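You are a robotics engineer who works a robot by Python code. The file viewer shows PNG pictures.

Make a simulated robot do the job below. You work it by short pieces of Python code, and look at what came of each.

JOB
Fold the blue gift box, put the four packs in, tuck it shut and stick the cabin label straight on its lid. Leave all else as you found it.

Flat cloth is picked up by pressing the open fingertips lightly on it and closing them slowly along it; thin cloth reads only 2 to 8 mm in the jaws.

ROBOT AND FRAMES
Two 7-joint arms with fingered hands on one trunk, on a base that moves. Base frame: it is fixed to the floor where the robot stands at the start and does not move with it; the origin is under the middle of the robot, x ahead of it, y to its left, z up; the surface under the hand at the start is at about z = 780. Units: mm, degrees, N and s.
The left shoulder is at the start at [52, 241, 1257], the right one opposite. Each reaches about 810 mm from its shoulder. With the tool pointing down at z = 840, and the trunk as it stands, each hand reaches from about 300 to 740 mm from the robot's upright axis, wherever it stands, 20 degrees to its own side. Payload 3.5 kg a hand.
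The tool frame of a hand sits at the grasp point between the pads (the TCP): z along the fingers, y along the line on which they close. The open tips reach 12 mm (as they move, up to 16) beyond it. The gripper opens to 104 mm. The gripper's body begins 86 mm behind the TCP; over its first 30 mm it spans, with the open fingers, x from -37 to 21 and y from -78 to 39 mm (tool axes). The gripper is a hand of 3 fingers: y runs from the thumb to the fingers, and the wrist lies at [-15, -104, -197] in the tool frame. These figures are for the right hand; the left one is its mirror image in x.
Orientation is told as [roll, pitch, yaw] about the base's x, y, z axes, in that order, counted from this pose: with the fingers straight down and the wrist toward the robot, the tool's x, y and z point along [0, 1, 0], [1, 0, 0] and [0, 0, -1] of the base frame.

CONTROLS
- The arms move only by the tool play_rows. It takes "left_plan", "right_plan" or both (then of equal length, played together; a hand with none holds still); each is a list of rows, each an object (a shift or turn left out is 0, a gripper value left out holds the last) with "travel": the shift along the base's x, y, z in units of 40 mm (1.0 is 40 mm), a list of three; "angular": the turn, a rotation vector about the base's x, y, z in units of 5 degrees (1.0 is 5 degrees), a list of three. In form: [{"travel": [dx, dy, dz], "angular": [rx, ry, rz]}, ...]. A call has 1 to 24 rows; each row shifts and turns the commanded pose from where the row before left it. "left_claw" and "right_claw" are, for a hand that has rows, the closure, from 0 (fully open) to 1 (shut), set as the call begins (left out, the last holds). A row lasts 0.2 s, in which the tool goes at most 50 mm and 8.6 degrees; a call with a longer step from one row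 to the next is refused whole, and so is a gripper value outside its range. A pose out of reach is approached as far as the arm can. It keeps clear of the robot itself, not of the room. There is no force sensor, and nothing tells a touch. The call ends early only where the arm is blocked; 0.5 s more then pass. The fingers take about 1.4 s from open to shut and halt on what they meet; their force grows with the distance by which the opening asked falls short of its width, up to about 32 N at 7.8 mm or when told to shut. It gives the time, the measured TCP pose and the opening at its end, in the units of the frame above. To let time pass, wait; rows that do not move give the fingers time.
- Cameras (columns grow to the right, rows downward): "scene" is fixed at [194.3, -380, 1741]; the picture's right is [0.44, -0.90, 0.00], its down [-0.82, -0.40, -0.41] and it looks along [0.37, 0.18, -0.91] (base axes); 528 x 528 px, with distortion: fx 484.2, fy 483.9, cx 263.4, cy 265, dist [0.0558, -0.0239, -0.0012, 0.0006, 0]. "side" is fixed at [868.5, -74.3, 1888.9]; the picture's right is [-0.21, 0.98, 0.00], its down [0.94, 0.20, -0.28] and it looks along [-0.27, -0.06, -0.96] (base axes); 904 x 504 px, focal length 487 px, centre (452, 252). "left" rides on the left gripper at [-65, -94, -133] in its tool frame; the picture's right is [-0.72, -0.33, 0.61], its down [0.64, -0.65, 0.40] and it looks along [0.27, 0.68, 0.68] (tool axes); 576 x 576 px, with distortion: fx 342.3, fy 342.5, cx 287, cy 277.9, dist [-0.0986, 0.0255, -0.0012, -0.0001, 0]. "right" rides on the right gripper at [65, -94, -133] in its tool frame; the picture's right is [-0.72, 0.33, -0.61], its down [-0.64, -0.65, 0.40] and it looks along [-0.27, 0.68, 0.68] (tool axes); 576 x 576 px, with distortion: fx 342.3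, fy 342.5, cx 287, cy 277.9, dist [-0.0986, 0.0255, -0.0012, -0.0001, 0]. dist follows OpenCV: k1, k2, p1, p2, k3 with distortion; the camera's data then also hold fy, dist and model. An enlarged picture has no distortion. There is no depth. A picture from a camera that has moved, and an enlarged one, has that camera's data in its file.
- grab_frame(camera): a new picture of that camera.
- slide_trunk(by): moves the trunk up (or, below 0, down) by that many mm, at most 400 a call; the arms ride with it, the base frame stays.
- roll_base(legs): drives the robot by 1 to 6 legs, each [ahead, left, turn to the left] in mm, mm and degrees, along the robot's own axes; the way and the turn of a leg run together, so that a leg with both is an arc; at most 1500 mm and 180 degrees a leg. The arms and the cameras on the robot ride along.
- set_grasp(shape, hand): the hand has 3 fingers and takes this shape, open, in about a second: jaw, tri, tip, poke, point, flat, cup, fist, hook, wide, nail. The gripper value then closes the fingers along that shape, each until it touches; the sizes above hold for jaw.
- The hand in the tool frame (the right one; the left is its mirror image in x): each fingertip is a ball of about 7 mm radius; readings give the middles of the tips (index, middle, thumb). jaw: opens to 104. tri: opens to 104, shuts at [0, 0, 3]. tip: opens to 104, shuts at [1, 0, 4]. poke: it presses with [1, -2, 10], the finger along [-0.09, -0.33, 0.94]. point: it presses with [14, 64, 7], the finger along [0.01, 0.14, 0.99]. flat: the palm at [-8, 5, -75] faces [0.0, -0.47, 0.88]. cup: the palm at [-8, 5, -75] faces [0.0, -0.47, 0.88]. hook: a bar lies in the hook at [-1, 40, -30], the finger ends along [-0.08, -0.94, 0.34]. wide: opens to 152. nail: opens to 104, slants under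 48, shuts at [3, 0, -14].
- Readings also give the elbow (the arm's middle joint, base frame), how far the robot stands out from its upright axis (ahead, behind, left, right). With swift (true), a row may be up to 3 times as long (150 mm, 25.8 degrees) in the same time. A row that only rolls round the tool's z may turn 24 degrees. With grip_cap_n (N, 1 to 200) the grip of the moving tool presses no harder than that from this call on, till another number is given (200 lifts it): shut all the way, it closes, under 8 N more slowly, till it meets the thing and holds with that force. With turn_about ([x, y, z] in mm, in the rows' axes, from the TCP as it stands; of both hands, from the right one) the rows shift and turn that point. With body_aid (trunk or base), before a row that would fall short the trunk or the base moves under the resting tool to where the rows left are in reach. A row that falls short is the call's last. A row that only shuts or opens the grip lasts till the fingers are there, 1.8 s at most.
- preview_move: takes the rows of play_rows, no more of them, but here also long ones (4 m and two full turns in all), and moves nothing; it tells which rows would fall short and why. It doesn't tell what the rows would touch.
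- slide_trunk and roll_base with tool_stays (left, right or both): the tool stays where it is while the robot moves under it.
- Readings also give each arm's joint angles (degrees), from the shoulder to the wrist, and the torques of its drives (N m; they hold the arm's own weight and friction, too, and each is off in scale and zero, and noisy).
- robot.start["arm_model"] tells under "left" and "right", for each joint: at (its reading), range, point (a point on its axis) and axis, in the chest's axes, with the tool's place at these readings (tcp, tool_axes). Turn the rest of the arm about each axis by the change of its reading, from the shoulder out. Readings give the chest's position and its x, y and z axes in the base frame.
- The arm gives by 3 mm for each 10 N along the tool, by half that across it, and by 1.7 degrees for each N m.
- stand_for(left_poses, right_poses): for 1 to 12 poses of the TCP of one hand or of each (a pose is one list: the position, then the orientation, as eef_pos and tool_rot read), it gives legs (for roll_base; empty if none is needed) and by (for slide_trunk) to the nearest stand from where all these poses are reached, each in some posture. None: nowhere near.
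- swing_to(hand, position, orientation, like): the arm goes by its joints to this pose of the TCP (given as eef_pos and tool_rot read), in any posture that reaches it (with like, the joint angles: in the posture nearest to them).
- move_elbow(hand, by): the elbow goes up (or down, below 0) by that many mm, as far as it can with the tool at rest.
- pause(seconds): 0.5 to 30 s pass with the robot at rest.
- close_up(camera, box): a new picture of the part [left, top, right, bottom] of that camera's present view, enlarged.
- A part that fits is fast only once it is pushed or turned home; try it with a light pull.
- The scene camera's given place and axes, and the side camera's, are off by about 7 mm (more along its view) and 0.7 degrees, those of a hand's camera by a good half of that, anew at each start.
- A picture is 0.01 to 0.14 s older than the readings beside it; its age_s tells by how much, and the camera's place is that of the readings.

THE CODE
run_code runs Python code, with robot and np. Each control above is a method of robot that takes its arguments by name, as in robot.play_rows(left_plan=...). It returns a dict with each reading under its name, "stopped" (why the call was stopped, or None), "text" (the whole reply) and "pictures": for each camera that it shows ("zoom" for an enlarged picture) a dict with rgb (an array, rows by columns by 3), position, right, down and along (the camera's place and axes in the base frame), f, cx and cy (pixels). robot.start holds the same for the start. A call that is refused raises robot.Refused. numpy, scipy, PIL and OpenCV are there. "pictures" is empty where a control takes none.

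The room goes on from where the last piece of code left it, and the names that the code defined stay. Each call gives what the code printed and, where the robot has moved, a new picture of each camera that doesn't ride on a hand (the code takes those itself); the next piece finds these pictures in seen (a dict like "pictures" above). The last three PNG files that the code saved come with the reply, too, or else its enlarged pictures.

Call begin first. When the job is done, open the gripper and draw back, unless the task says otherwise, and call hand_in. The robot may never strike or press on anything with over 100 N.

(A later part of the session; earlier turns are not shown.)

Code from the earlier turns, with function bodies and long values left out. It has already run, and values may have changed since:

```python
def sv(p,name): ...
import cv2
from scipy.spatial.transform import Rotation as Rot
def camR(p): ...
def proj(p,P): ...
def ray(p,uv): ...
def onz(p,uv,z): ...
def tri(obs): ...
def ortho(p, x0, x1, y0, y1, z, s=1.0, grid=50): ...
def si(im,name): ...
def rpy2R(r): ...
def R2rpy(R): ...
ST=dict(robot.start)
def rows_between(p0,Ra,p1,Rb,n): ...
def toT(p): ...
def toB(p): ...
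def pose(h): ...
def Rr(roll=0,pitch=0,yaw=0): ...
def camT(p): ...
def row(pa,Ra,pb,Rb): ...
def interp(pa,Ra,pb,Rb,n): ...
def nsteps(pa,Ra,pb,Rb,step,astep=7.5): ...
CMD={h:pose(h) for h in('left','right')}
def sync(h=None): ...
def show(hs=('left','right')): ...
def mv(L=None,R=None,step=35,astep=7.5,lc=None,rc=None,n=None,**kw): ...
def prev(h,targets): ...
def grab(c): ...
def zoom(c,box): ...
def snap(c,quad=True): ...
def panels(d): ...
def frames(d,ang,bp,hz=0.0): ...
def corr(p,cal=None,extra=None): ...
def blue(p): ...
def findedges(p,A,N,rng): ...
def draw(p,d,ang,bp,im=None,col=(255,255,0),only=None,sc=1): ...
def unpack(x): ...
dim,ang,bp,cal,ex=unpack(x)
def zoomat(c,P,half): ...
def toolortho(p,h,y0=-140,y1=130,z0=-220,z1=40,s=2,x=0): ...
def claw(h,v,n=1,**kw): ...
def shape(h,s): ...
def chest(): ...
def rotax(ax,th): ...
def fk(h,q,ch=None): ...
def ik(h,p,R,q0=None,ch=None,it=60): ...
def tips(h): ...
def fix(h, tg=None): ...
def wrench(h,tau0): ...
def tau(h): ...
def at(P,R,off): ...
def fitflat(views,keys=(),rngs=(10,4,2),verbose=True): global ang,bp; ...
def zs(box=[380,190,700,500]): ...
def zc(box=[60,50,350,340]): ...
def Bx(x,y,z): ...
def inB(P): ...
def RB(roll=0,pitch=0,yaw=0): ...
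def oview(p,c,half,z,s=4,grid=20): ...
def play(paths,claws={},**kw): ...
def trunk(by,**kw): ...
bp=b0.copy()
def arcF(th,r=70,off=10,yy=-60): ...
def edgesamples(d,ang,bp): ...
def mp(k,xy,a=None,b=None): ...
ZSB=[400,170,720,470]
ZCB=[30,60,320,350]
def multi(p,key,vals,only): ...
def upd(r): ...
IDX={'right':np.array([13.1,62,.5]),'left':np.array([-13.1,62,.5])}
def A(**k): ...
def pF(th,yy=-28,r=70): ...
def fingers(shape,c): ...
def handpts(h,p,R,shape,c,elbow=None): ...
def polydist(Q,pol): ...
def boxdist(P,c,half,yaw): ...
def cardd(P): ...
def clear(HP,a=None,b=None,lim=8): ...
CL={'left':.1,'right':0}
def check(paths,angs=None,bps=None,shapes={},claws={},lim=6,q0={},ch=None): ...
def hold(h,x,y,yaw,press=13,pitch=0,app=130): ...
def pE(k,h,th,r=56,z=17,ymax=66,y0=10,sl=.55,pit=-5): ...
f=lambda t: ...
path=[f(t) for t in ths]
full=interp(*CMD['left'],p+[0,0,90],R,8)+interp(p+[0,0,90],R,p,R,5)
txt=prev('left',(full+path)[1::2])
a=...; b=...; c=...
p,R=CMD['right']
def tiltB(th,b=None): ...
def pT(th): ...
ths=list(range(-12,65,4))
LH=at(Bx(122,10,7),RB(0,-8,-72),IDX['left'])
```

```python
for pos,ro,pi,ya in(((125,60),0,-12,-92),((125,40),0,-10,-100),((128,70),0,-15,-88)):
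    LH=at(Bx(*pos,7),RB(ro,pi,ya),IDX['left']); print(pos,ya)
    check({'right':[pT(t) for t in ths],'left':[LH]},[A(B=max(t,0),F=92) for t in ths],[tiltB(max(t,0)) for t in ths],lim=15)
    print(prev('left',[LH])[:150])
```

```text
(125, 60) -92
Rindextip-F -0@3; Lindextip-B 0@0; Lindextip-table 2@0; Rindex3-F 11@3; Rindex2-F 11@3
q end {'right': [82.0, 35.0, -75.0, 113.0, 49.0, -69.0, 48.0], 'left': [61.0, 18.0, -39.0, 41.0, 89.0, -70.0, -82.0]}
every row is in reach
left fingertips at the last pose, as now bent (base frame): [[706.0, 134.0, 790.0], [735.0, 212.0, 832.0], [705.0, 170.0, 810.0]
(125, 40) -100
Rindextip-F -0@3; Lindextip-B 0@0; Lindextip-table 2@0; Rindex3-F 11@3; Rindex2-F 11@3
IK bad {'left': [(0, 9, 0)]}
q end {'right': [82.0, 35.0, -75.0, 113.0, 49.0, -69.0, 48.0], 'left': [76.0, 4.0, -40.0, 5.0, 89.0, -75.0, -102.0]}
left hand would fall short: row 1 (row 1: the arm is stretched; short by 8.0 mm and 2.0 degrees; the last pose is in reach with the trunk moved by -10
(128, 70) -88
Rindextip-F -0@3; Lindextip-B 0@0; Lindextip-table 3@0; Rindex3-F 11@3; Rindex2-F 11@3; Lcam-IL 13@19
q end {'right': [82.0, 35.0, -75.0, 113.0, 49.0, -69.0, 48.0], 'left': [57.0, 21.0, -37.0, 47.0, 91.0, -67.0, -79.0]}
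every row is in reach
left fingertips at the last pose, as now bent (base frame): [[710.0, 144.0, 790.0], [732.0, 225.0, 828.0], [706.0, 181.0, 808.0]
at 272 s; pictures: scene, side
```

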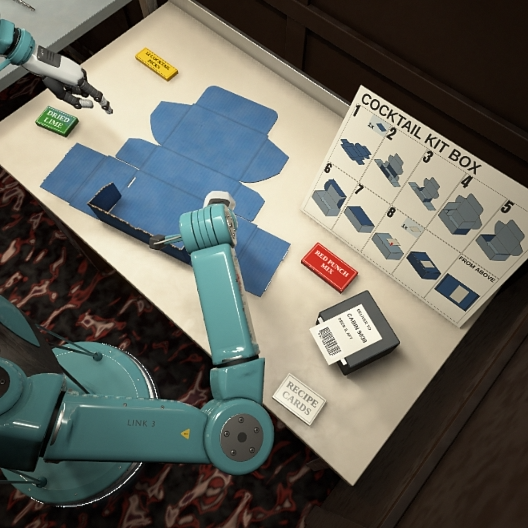

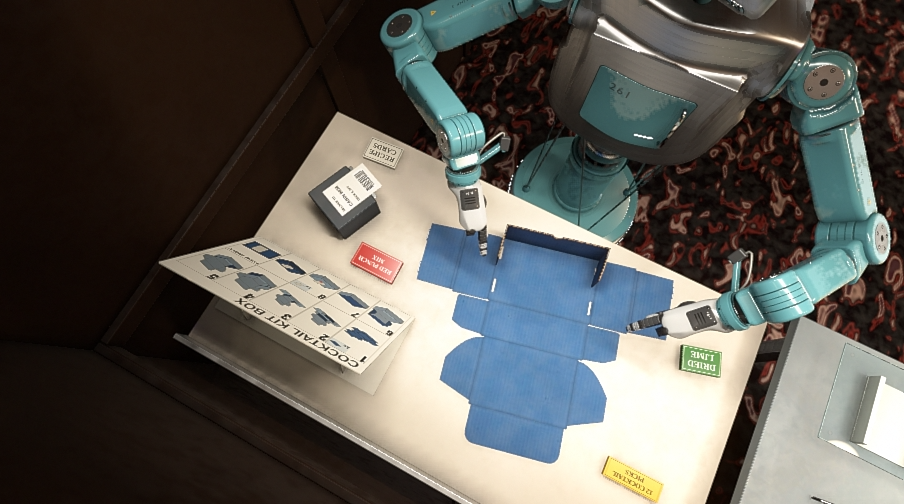

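```python
def pT(th):
    return at(mp('F',(-76.4-68,28,-9.5),A(F=92 if th>0 else 92+th*2),tiltB(max(th,0))),RB(0,-14+max(th,0)*.1,18),IDX['right'])
Rl=RB(0,-9,-91)
check({'right':[pT(t) for t in ths],'left':[at(Bx(122,55,7),Rl,IDX['left'])]},[A(B=max(t,0),F=92) for t in ths],[tiltB(max(t,0)) for t in ths],lim=15)
mv(L=at(Bx(122,55,70),Rl,IDX['left']),step=25); mv(L=at(Bx(122,55,12),Rl,IDX['left']),step=15); tl=tau('left')
for z in(5,1,-3):
    mv(L=at(Bx(122,55,z),Rl,IDX['left']),step=4); print(z,inB(tips('left'))[0].round(1),ST['left_fingertips'][0],wrench('left',tl).round(1))
p,R=pT(-12); print(prev('right',[(p+[0,0,50],R),(p,R)]))
```

```text
Rindextip-F -0@3; Lindextip-B 0@0; Lindextip-table 2@0; Rindex3-F 11@3; Rindex2-F 11@3
q end {'right': [83.0, 27.0, -79.0, 113.0, 42.0, -72.0, 56.0], 'left': [61.0, 19.0, -41.0, 47.0, 86.0, -69.0, -75.0]}
5 [121.7  55.5   6.6] [-12.9, 63.4, -0.1] [0.1 0.5 1.6]
1 [122.2  54.2   4.5] [-12.9, 63.4, -0.1] [0.2 1.  5.5]
-3 [122.2  54.9   3.7] [-13.2, 64.6, 0.0] [ 0.5  1.9 10.1]
right hand would fall short: row 1 (row 1: joint 4 at its end (1 is at the shoulder); short by 65.0 mm and 4.0 degrees; the last pose is in reach with the trunk moved by 50.0 mm; with body_aid the robot looks for a place from which the rows are in reach)
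right fingertips at the last pose, as now bent (base frame): [[468.0, 108.0, 840.0], [399.0, 64.0, 883.0], [433.0, 103.0, 862.0]]
at 278 s; pictures: scene, side
```

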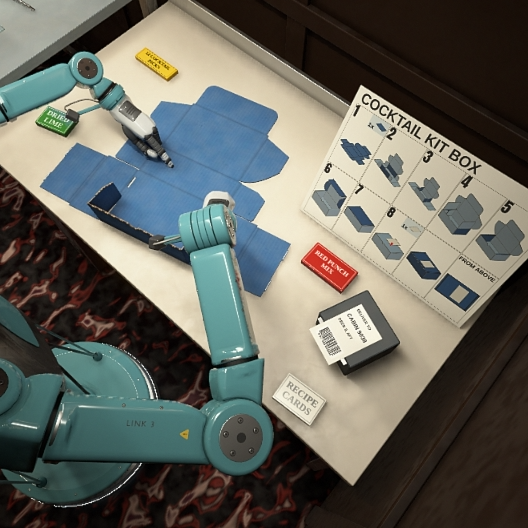

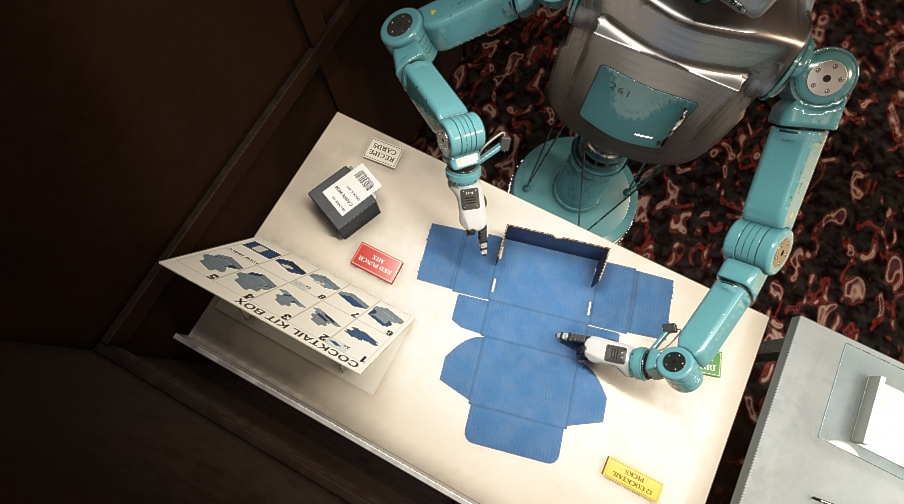

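```python
def pT(th):
    return at(mp('F',(-76.4-68,28,-9.5),A(F=92 if th>0 else 92+th*1.5),tiltB(max(th,0))),RB(0,-12,48),IDX['right'])
p,R=pT(-12); app=interp(*CMD['right'],p+[0,0,50],R,9)+interp(p+[0,0,50],R,p,R,3)
path=[pT(t) for t in ths]
check({'right':app+path},[A()]*12+[A(B=max(t,0),F=92) for t in ths],[bp]*12+[tiltB(max(t,0)) for t in ths],lim=12)
txt=prev('right',(app+path)[1::2]); print(txt)
if txt.startswith('every'):
    mv(L=at(Bx(122,55,-6),Rl,IDX['left']))
    play({'right':app}); play({'right':path[1:11]}); print(ths[10])
    a=zs(ZSB); b=zc(ZCB); c=grab('left')
    aa=A(B=28,F=92); bb=tiltB(28)
    si(draw(a,dim,aa,bb),'a.png'); si(np.hstack([cv2.resize(draw(b,dim,aa,bb),(576,576)),draw(c,dim,aa,bb)]),'b.png')
```

```text
Lindextip-table -7@0; Lindextip-B -6@31; Rindextip-F 0@15; Rmiddle1-F 6@15; Rmiddle2-F 6@15; Rindex3-F 8@15; Rindex2-F 8@15; Lindex3-B 10@0; Lindex2-B 10@0; Lthumbtip-B 11@0; Lmiddle3-B 12@0; Lmiddle2-B 12@0; Lmiddle3-eBL 12@0; Lmiddle2-eBL 12@0
q end {'right': [72.0, 31.0, -63.0, 99.0, 69.0, -56.0, -1.0]}
every row is in reach
right fingertips at the last pose, as now bent (base frame): [[647.0, 101.0, 954.0], [610.0, 30.0, 1000.0], [620.0, 81.0, 978.0]]
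28
at 284 s; pictures: scene, side, a.png, b.png
```

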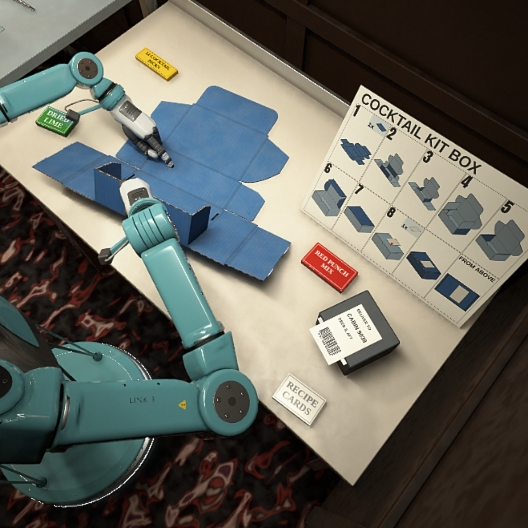

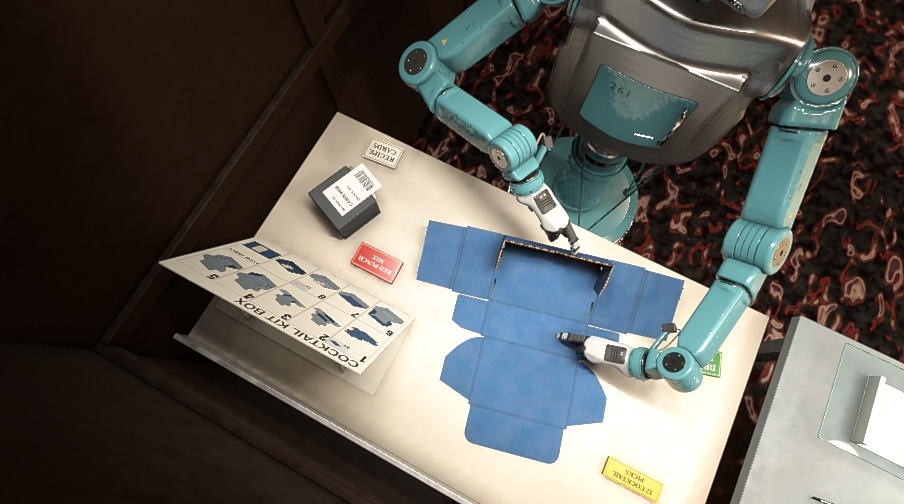

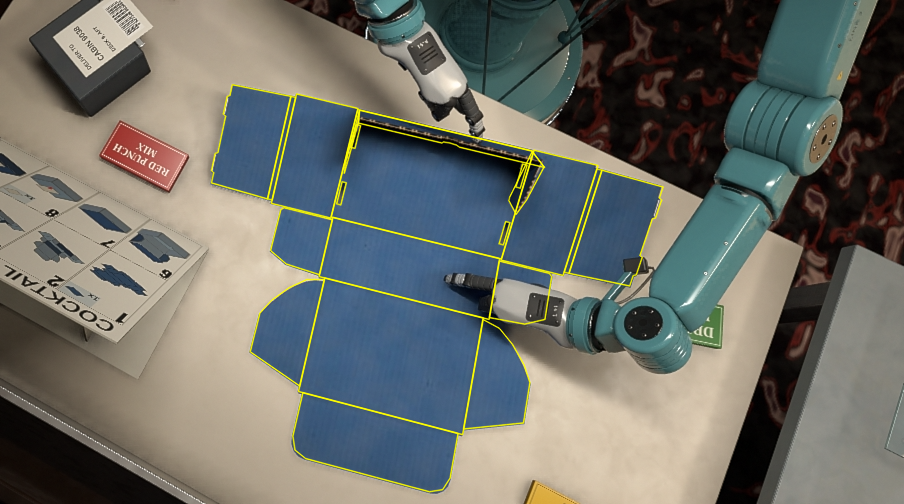

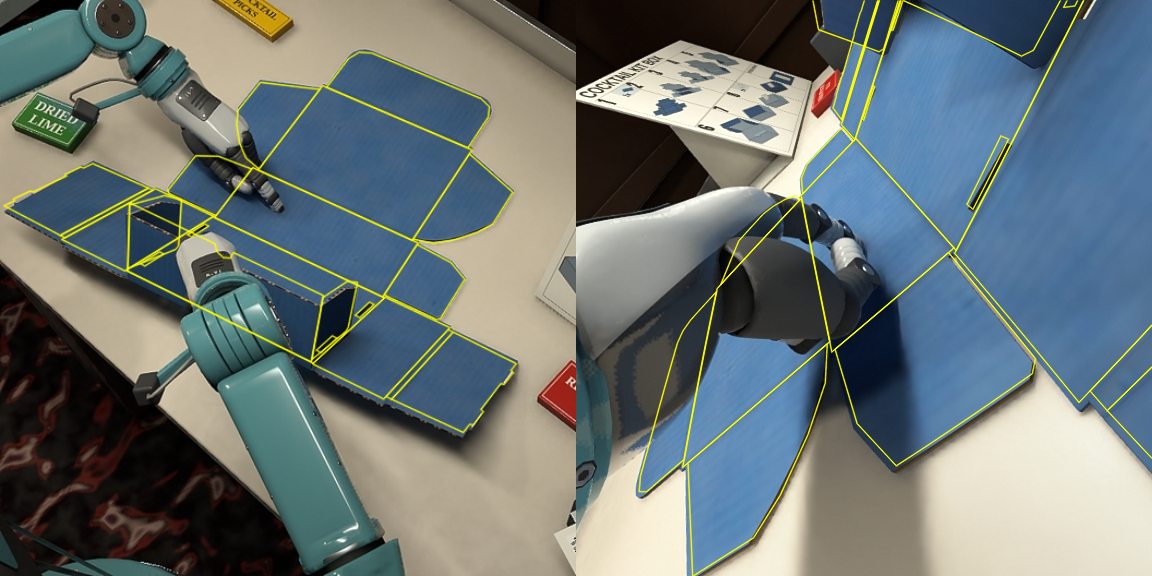

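```python
up=list(range(32,69,4))
check({'right':[pT(t) for t in up]},[A(B=t-2,F=93) for t in up],[tiltB(t-2) for t in up],lim=10)
play({'right':[pT(t) for t in up]})
b=zc(ZCB); c=grab('left')
si(np.hstack([cv2.resize(draw(b,dim,A(B=66,F=93),tiltB(66)),(576,576)),draw(c,dim,A(B=66,F=93),tiltB(66))]),'a.png')
play({'right':[pT(t) for t in range(64,15,-4)]})
b=zc(ZCB); c=grab('left')
si(np.hstack([cv2.resize(draw(b,dim,A(B=35,F=89),tiltB(35)),(576,576)),draw(c,dim,A(B=35,F=89),tiltB(35))]),'b.png')
```

```text
Lindextip-table -7@0; Lindextip-B -3@9; Rindextip-F -1@0; Lindex3-B 7@0; Lindex2-B 7@0; Lthumbtip-B 8@0; Lmiddle3-B 9@0; Lmiddle2-B 9@0; Lmiddle3-eBL 9@0; Lmiddle2-eBL 9@0; Lindex3-table 9@0; Lindex2-table 9@0
q end {'right': [71.0, 29.0, -61.0, 96.0, 70.0, -57.0, -4.0]}
at 289 s; pictures: scene, side, a.png, b.png
```

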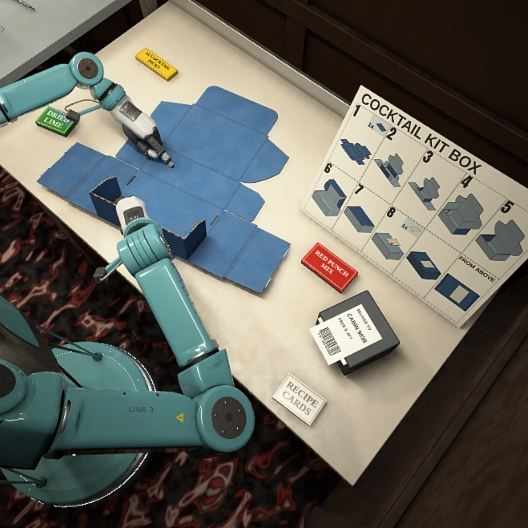

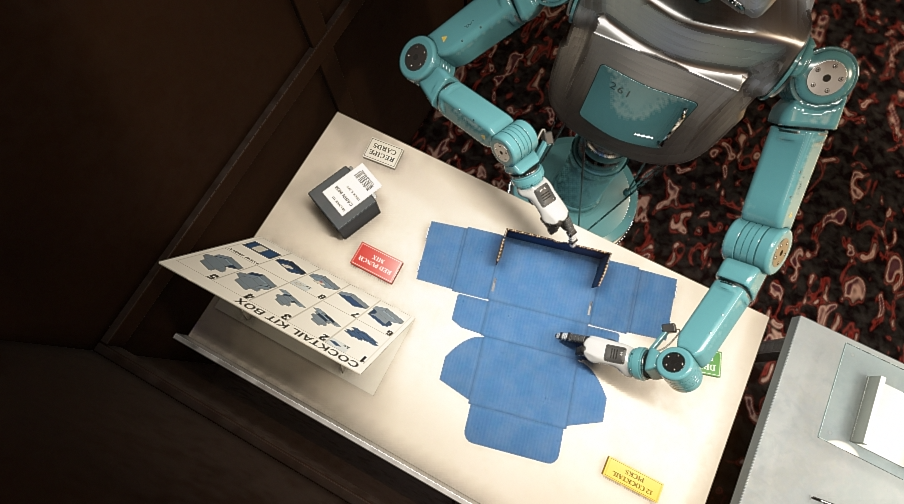

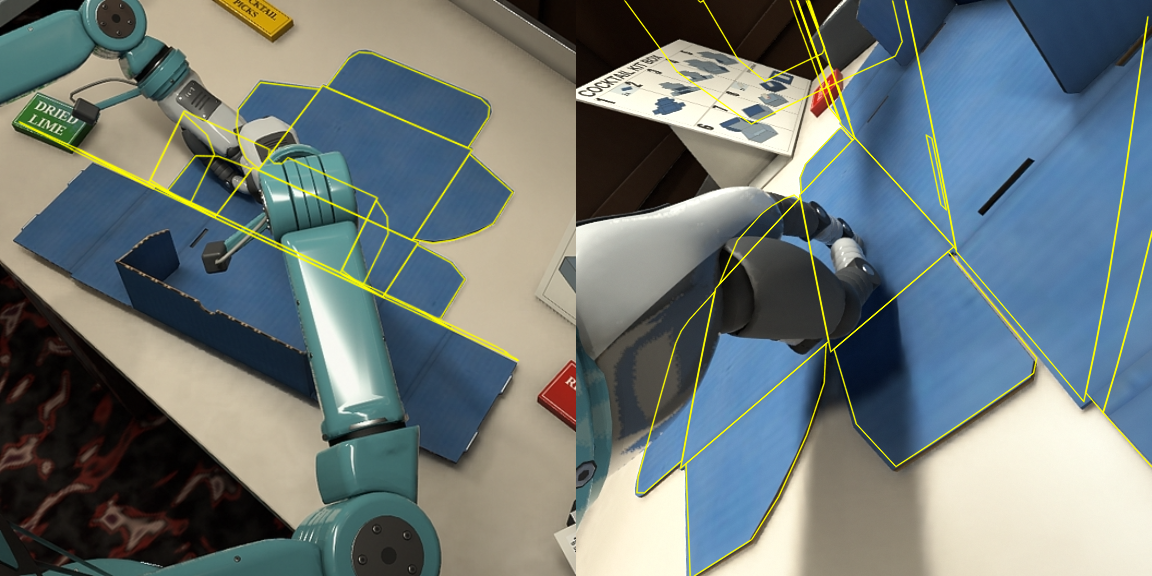

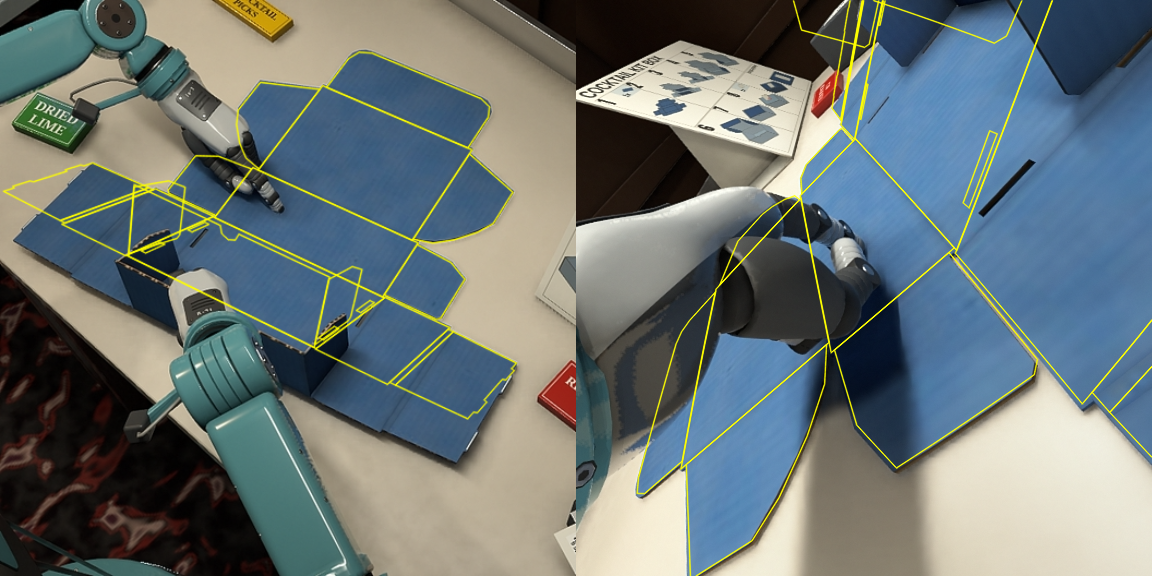

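```python
p,R=CMD['right']; mv(R=(p+[-10,-80,10],R),step=20)
shape('right','flat'); claw('right',0); print(ST['right_fingertips'])
def multiT(p,vals,only):
    im=None
    for v,c in zip(vals,[(255,0,0),(255,255,0),(0,255,0)]): im=draw(p,dim,A(B=v),tiltB(v),im,c,only)
    return im
b=zoom('scene',[20,130,220,330]); c=grab('right')
si(multiT(b,[5,10,15],['F','IL','SL','eFL']),'a.png'); si(multiT(c,[5,10,15],['F','IL','SL']),'b.png')
```

```text
[[12.5, 95.7, -24.9], [-11.3, 106.4, -20.4], [40.5, 56.1, -46.4]]
at 292 s; pictures: scene, side, a.png, b.png
```

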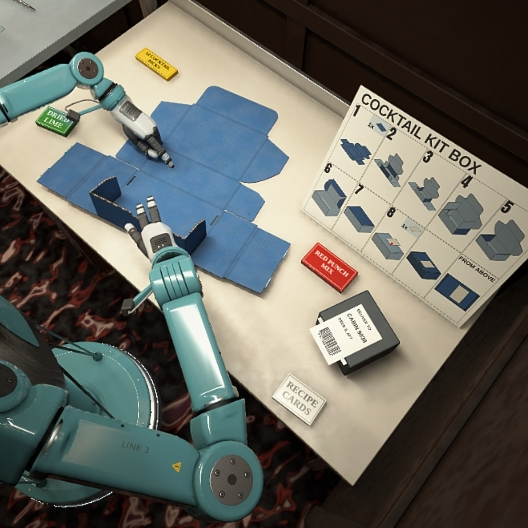

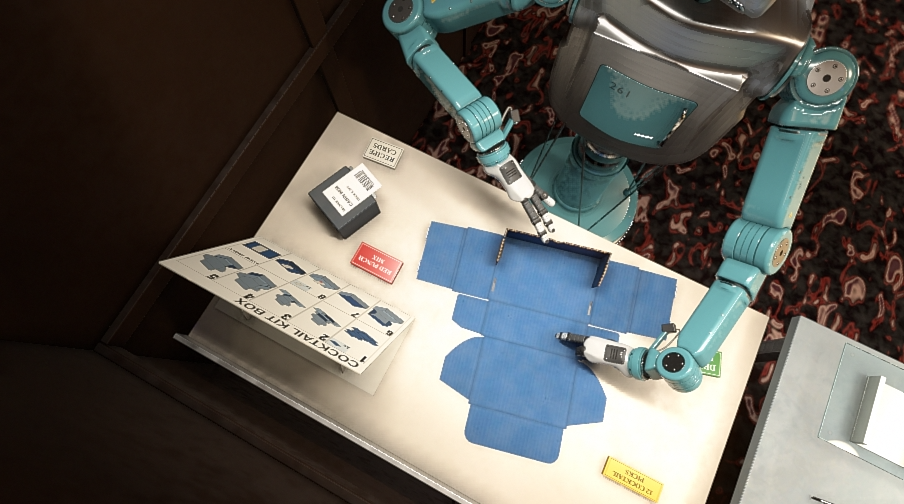

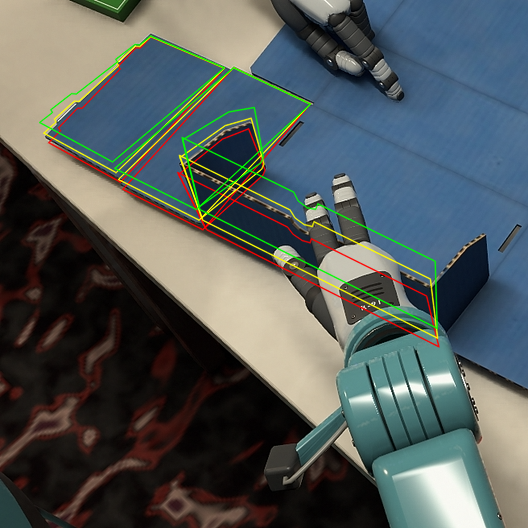

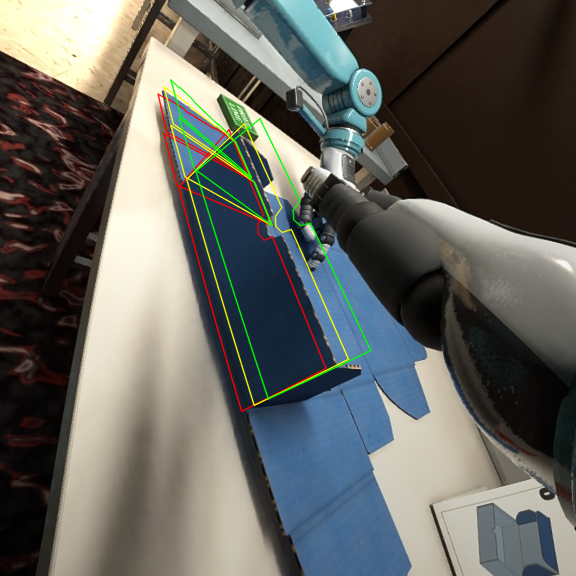

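```python
MID={'right':np.array([-11.3,106.4,-20.4]),'left':np.array([11.3,106.4,-20.4])}
Rf=RB(0,-18,45)
def pU(th): return at(mp('base',(-76.4+20,25,-9.5),A(),tiltB(th)),RB(0,-18+max(0,th-20)*.2,45),MID['right'])
s0=at(Bx(-105,15,130),Rf,MID['right']); s1=at(Bx(-105,15,8),Rf,MID['right']); s2=at(Bx(-58,25,7.5),Rf,MID['right'])
app=interp(*CMD['right'],*s0,6)+interp(*s0,*s1,7)+interp(*s1,*s2,5)
up=list(range(8,69,4)); path=[pU(t) for t in up]
check({'right':app+path},[A(B=8)]*18+[A(B=t) for t in up],[tiltB(8)]*18+[tiltB(t) for t in up],lim=10)
txt=prev('right',(app+path)[1::2]); print(txt)
```

```text
Rmiddle2-base -8@17; Lindextip-table -7@0; Rmiddle3-base -7@18; Rmiddle2-F -6@19; Lindextip-B -3@33; Rmiddletip-base -2@18; Rmiddle3-F -2@16; Rindextip-table -1@17; Rmiddletip-table 1@17; Rmiddle1-F 1@18; Rmiddletip-F 4@16; Rmiddle1-base 5@18; Lindex3-B 7@0; Lindex2-B 7@0; Rindextip-base 8@18; Rindextip-F 8@18; Lthumbtip-B 8@0; Rindex3-table 9@17; Rindex2-table 9@17; Lmiddle3-B 9@0; Lmiddle2-B 9@0; Lmiddle3-eBL 9@0; Lmiddle2-eBL 9@0; Lindex3-table 9@0; Lindex2-table 9@0; Lforearm-IL 9@33
q end {'right': [53.0, 40.0, -60.0, 120.0, 52.0, -58.0, 10.0]}
every row is in reach
right fingertips at the last pose, as now bent (base frame): [[574.0, 111.0, 906.0], [598.0, 102.0, 903.0], [523.0, 103.0, 922.0]]
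at 292 s; pictures: scene, side
```

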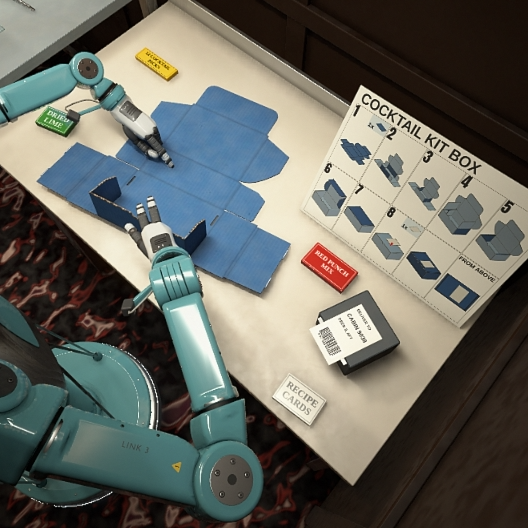

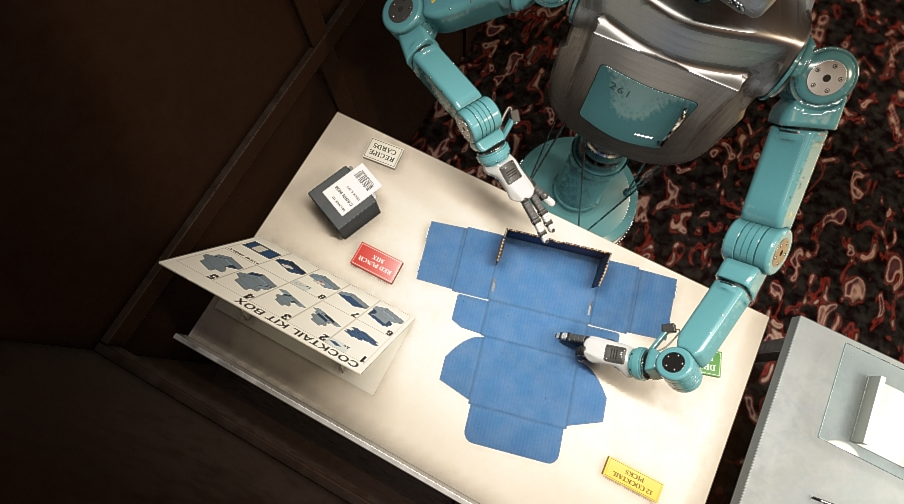

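```python
Rf=RB(0,-27,42)
def pU(th): return at(mp('base',(-76.4+min(20,9+(th-8)*.5),25,-9.5),A(),tiltB(th)),RB(0,-27+max(0,th-20)*.35,42),MID['right'])
s0=at(Bx(-105,15,130),Rf,MID['right']); s1=at(Bx(-105,15,10),Rf,MID['right']); s2=at(Bx(-68,25,9),Rf,MID['right'])
app=interp(*CMD['right'],*s0,6)+interp(*s0,*s1,7)+interp(*s1,*s2,5)
up=list(range(12,69,4)); path=[pU(t) for t in up]
check({'right':app+path},[A(B=8)]*18+[A(B=t) for t in up],[tiltB(8)]*18+[tiltB(t) for t in up],lim=6)
txt=prev('right',(app+path)[1::2]); print(txt)
if txt.startswith('every'):
    play({'right':app}); play({'right':path[:8]}); th=up[7]
    b=zc(ZCB); c=grab('left')
    si(np.hstack([cv2.resize(draw(b,dim,A(B=th),tiltB(th)),(576,576)),draw(c,dim,A(B=th),tiltB(th))]),'a.png')
```

```text
Lindextip-table -7@0; Lindextip-B -3@32; Rmiddle3-base -3@18; Rmiddle2-base -3@18; Rindextip-table -1@17; Rmiddle3-F -1@18; Rmiddle2-F -1@18; Rmiddletip-base -0@18; Rmiddletip-table 2@17; Rmiddletip-F 3@18; Rthumbtip-table 4@17; Rindex3-table 5@17; Rindex2-table 5@17; Rthumb3-table 5@17; Rthumb2-table 6@17
q end {'right': [52.0, 41.0, -61.0, 122.0, 46.0, -57.0, 16.0]}
every row is in reach
right fingertips at the last pose, as now bent (base frame): [[567.0, 112.0, 902.0], [590.0, 102.0, 899.0], [515.0, 106.0, 915.0]]
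at 298 s; pictures: scene, side, a.png
```

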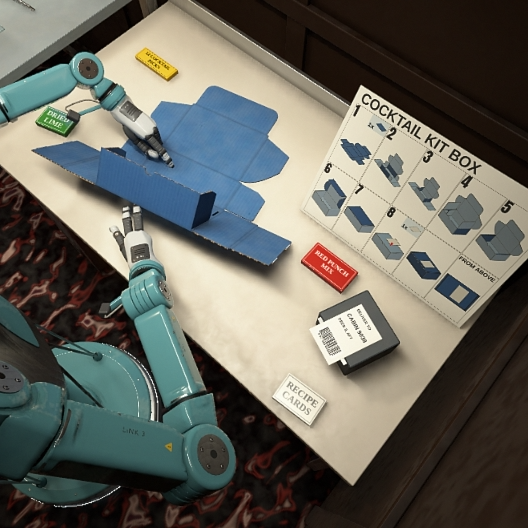

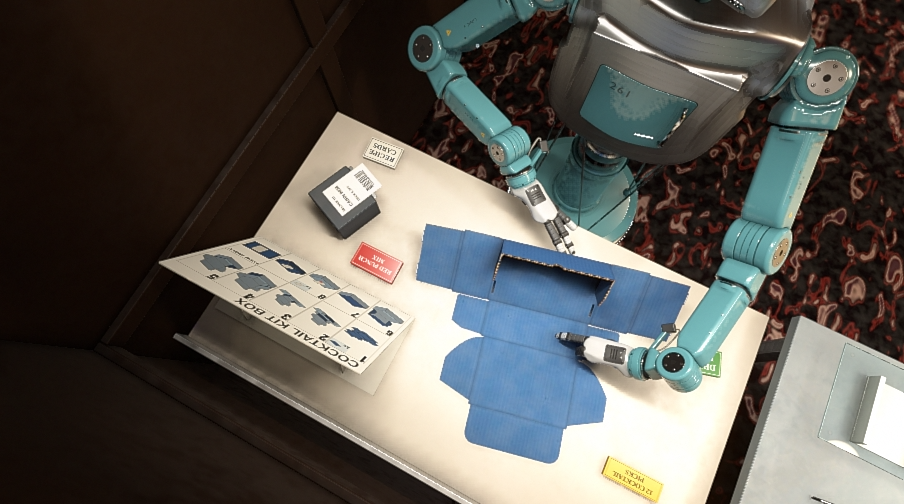

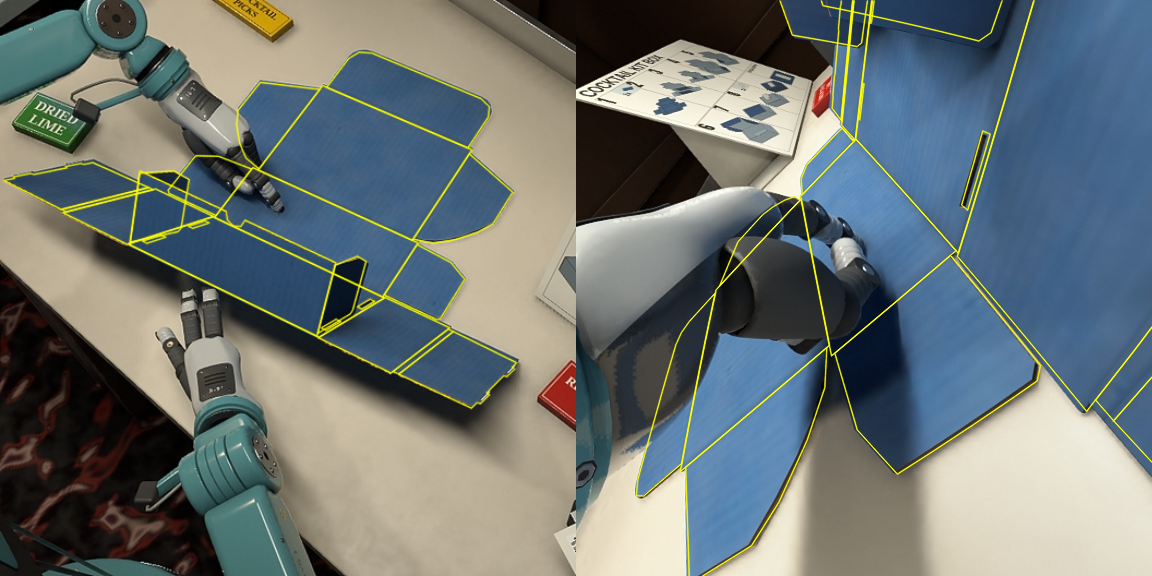

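```python
play({'right':path[8:]}); th=68
b=zc(ZCB); c=grab('left')
si(np.hstack([cv2.resize(draw(b,dim,A(B=th),tiltB(th)),(576,576)),draw(c,dim,A(B=th),tiltB(th))]),'a.png')
play({'right':[pU(t) for t in range(64,19,-4)]})
b=zoom('scene',[20,100,240,320]); si(multiT(b,[25,30,35],['F','IL','SL','eFL']),'b.png')
```

```text
at 303 s; pictures: scene, side, a.png, b.png
```

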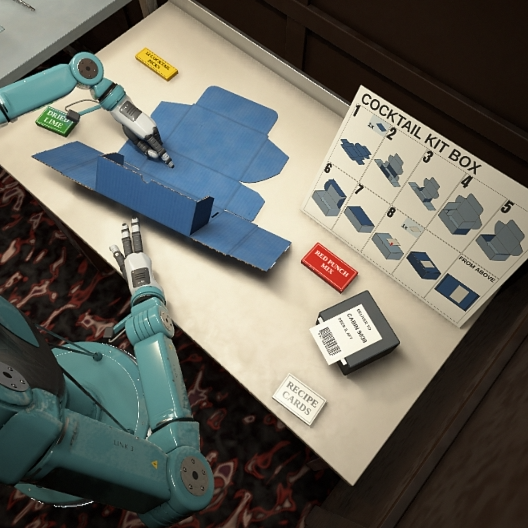

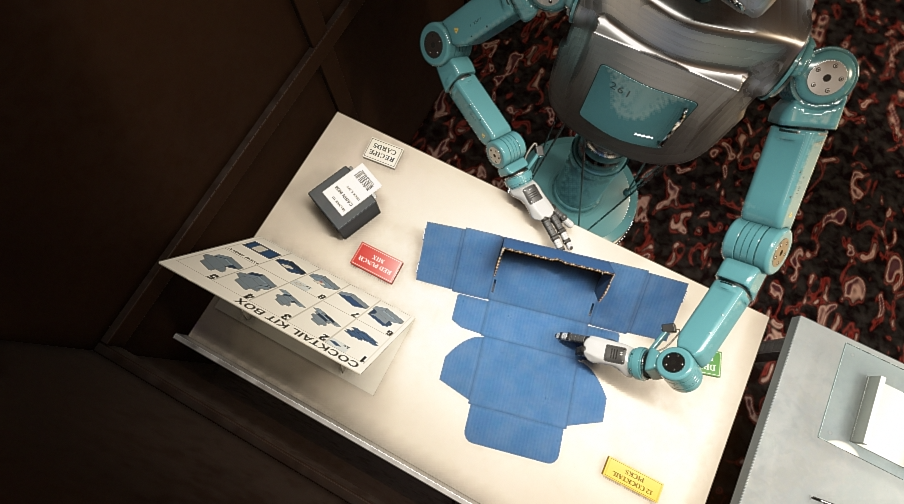

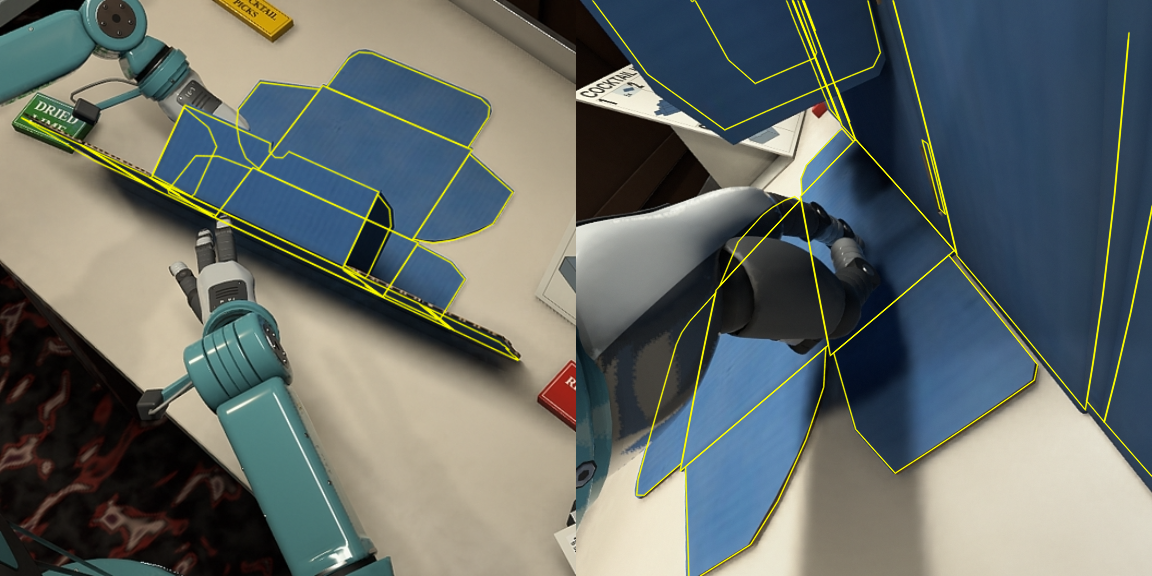

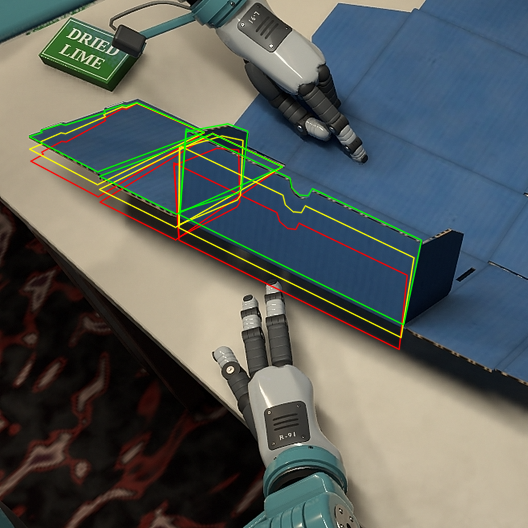

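```python
p,R=CMD['right']; mv(R=(p+[-25,-45,0],R),step=15); mv(R=at(Bx(-130,-60,190),RB(0,-5,50),MID['right']),step=22)
mv(L=at(Bx(122,55,25),Rl,IDX['left']),step=5)
mv(L=at(Bx(110,130,130),Rl,IDX['left']),step=12)
mv(L=at(Bx(60,220,200),RB(0,-9,-70),IDX['left']),step=22)
shape('right','jaw'); claw('right',.3); CL['right']=.3
b=zc(ZCB); a=zs(ZSB); si(draw(b,dim,A(B=35),tiltB(35)),'b.png'); si(draw(a,dim,A(B=35),tiltB(35)),'a.png'); show()
```

```text
NOTE ['right hand out of reach, approached as far as the arm can: row 7 (row 7: joint 4 at its end (1 is at the shoulder); short by 6.0 mm and 1.0 degrees)']
Traceback (most recent call last):
  File "code61", line 2, in <module>
    p,R=CMD['right']; mv(R=(p+[-25,-45,0],R),step=15); mv(R=at(Bx(-130,-60,190),RB(0,-5,50),MID['right']),step=22)
                                                       ~~^^^^^^^^^^^^^^^^^^^^^^^^^^^^^^^^^^^^^^^^^^^^^^^^^^^^^^^^^
  File "code8", line 45, in mv
    return play({h:interp(*CMD[h],*t,N) for h,t in tg.items()},{'left':lc,'right':rc},**kw)
  File "code27", line 15, in play
    print('NOTE',extra); sync(); raise RuntimeError('move stopped')
                                 ^^^^^^^^^^^^^^^^^^^^^^^^^^^^^^^^^^
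RuntimeError: move stopped
at 306 s; pictures: scene, side
```

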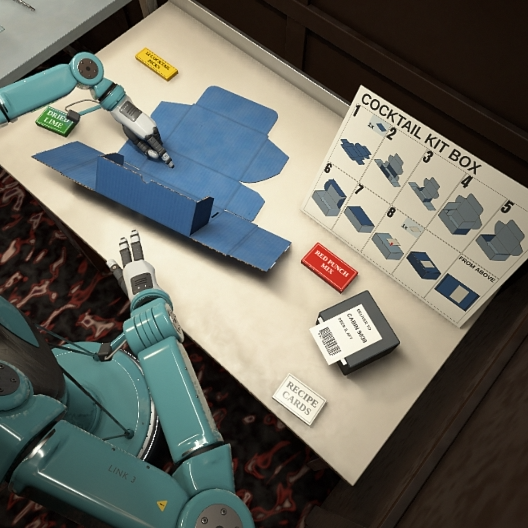

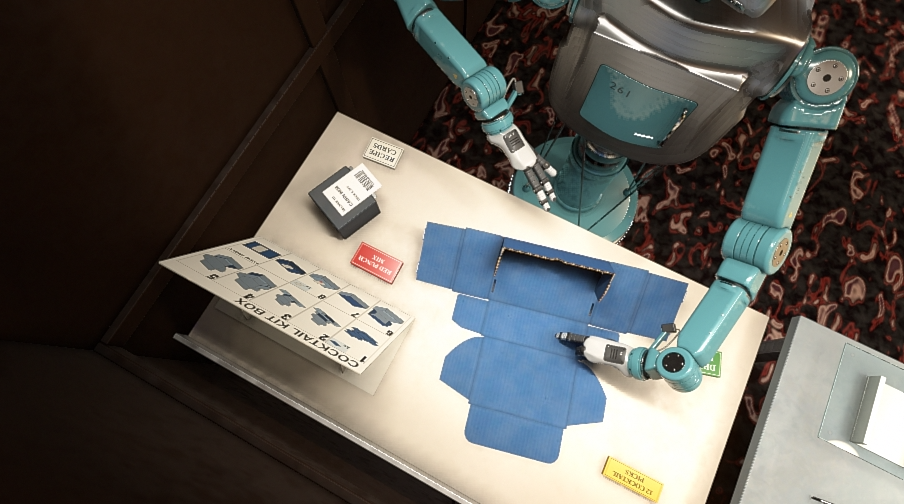

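```python
def pathto(h,wps,step=22,astep=7.5,start=None):
    out=[]; cur=start or CMD[h]
    for p,R in wps:
        p=np.array(cur[0] if p is None else p,float); R=cur[1] if R is None else R
        out+=interp(*cur,p,R,nsteps(*cur,p,R,step,astep)); cur=(p,R)
    return out
def okp(h,path):
    k=max(1,int(np.ceil(len(path)/23))); sub=path[k-1::k]
    if sub[-1] is not path[-1]: sub=sub+[path[-1]]
    t=prev(h,sub)
    if not t.startswith('every'): print(t.split('\n')[0]); return False
    return True
def go(h,wps,step=22,c=None,astep=7.5,**kw):
    path=pathto(h,wps,step,astep)
    if not okp(h,path): raise RuntimeError('preview failed')
    play({h:path},{h:c},**kw)
    if c is not None: CL[h]=c
print(inB(tips('right')).round(0))
go('right',[at(Bx(-100,-30,170),RB(0,-5,62),MID['right']),at(Bx(-20,-80,200),RB(0,0,62),MID['right'])])
go('left',[at(Bx(122,55,25),Rl,IDX['left'])],step=5)
go('left',[at(Bx(115,130,130),Rl,IDX['left'])],step=12)
go('left',[at(Bx(80,220,200),RB(0,-9,-75),IDX['left'])])
shape('right','jaw'); claw('right',.3); CL['right']=.3
b=zc(ZCB); a=zs(ZSB); si(draw(b,dim,A(B=35),tiltB(35)),'b.png'); si(draw(a,dim,A(B=35),tiltB(35)),'a.png'); show()
```

```text
[[-138.  -36.  144.]
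 [-113.  -43.  141.]
 [-188.  -47.  157.]]
left p [546.9 293.3 968.4] rpy [  0.1  -7.3 -61.9] err [-3.   1.1 -6.1] open 96.0 q [49.2, 56.5, -23.0, 99.3, 93.8, -78.5, -36.8] el [ 252.  486. 1047.]
right p [ 498.1 -182.9  962.5] rpy [ 0.1  0.2 75.5] err [-2.6  0.1 -0.8] open 72.0 q [72.8, 56.9, -57.9, 112.4, 96.0, -70.6, -25.6] el [ 293. -478. 1097.]
at 317 s; pictures: scene, side, b.png, a.png
```

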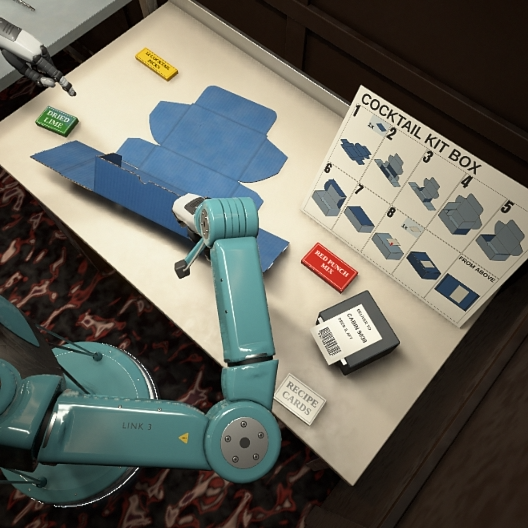

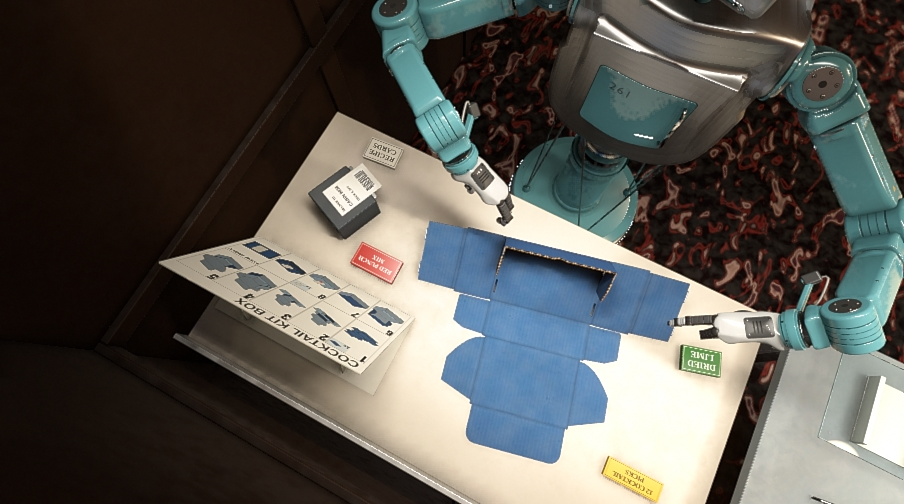

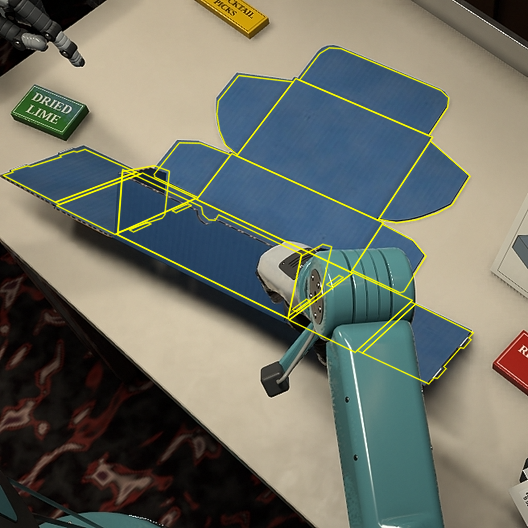

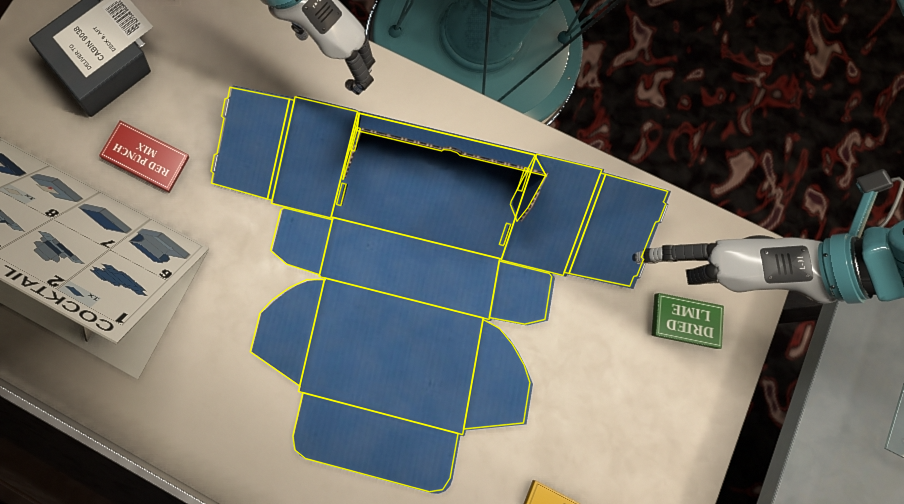

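```python
Rl2=RB(0,-8,-60)
def pR(th,d=7): return at(mp('SL',(-35,150,d),A(),tiltB(th)),Rl2,IDX['left'])
path=pathto('left',[pR(35,50),pR(35,8)])+[pR(t) for t in range(32,-1,-4)]
n0=len(path)-9; tt=[33]*n0+list(range(32,-1,-4))
check({'left':path},[A(B=33)],[tiltB(t) for t in tt],lim=10)
if okp('left',path):
    play({'left':path}); mv(L=pR(0,5.5))
    ang['B']=33
    SKIP={'F','eFL','eFR','B','lid','T','DL','DR','eBL','eBR'}
    V=[zs(ZSB),zc(ZCB),grab('left'),grab('right')]; fitflat(V,[],rngs=(8,4,2))
    si(multi(V[1],'B',[25,30,35],None),'b.png'); si(multi(V[0],'B',[25,30,35],None),'a.png')
```

```text
Lindextip-SL 0@9; Lindextip-table 3@17; Lthumb3-SL 5@9; Lthumb2-SL 5@9; Lthumb3-GL 6@9; Lthumb2-GL 6@9; Lthumbtip-SL 6@9; Lthumb3-IL 8@9; Lthumb2-IL 8@9
q end {'left': [16.0, 59.0, -38.0, 125.0, 46.0, -42.0, 3.0]}
bp [537.5   2.9 783.7  13.1] {} n 169 med 0.24
at 321 s; pictures: scene, side, b.png, a.png
```

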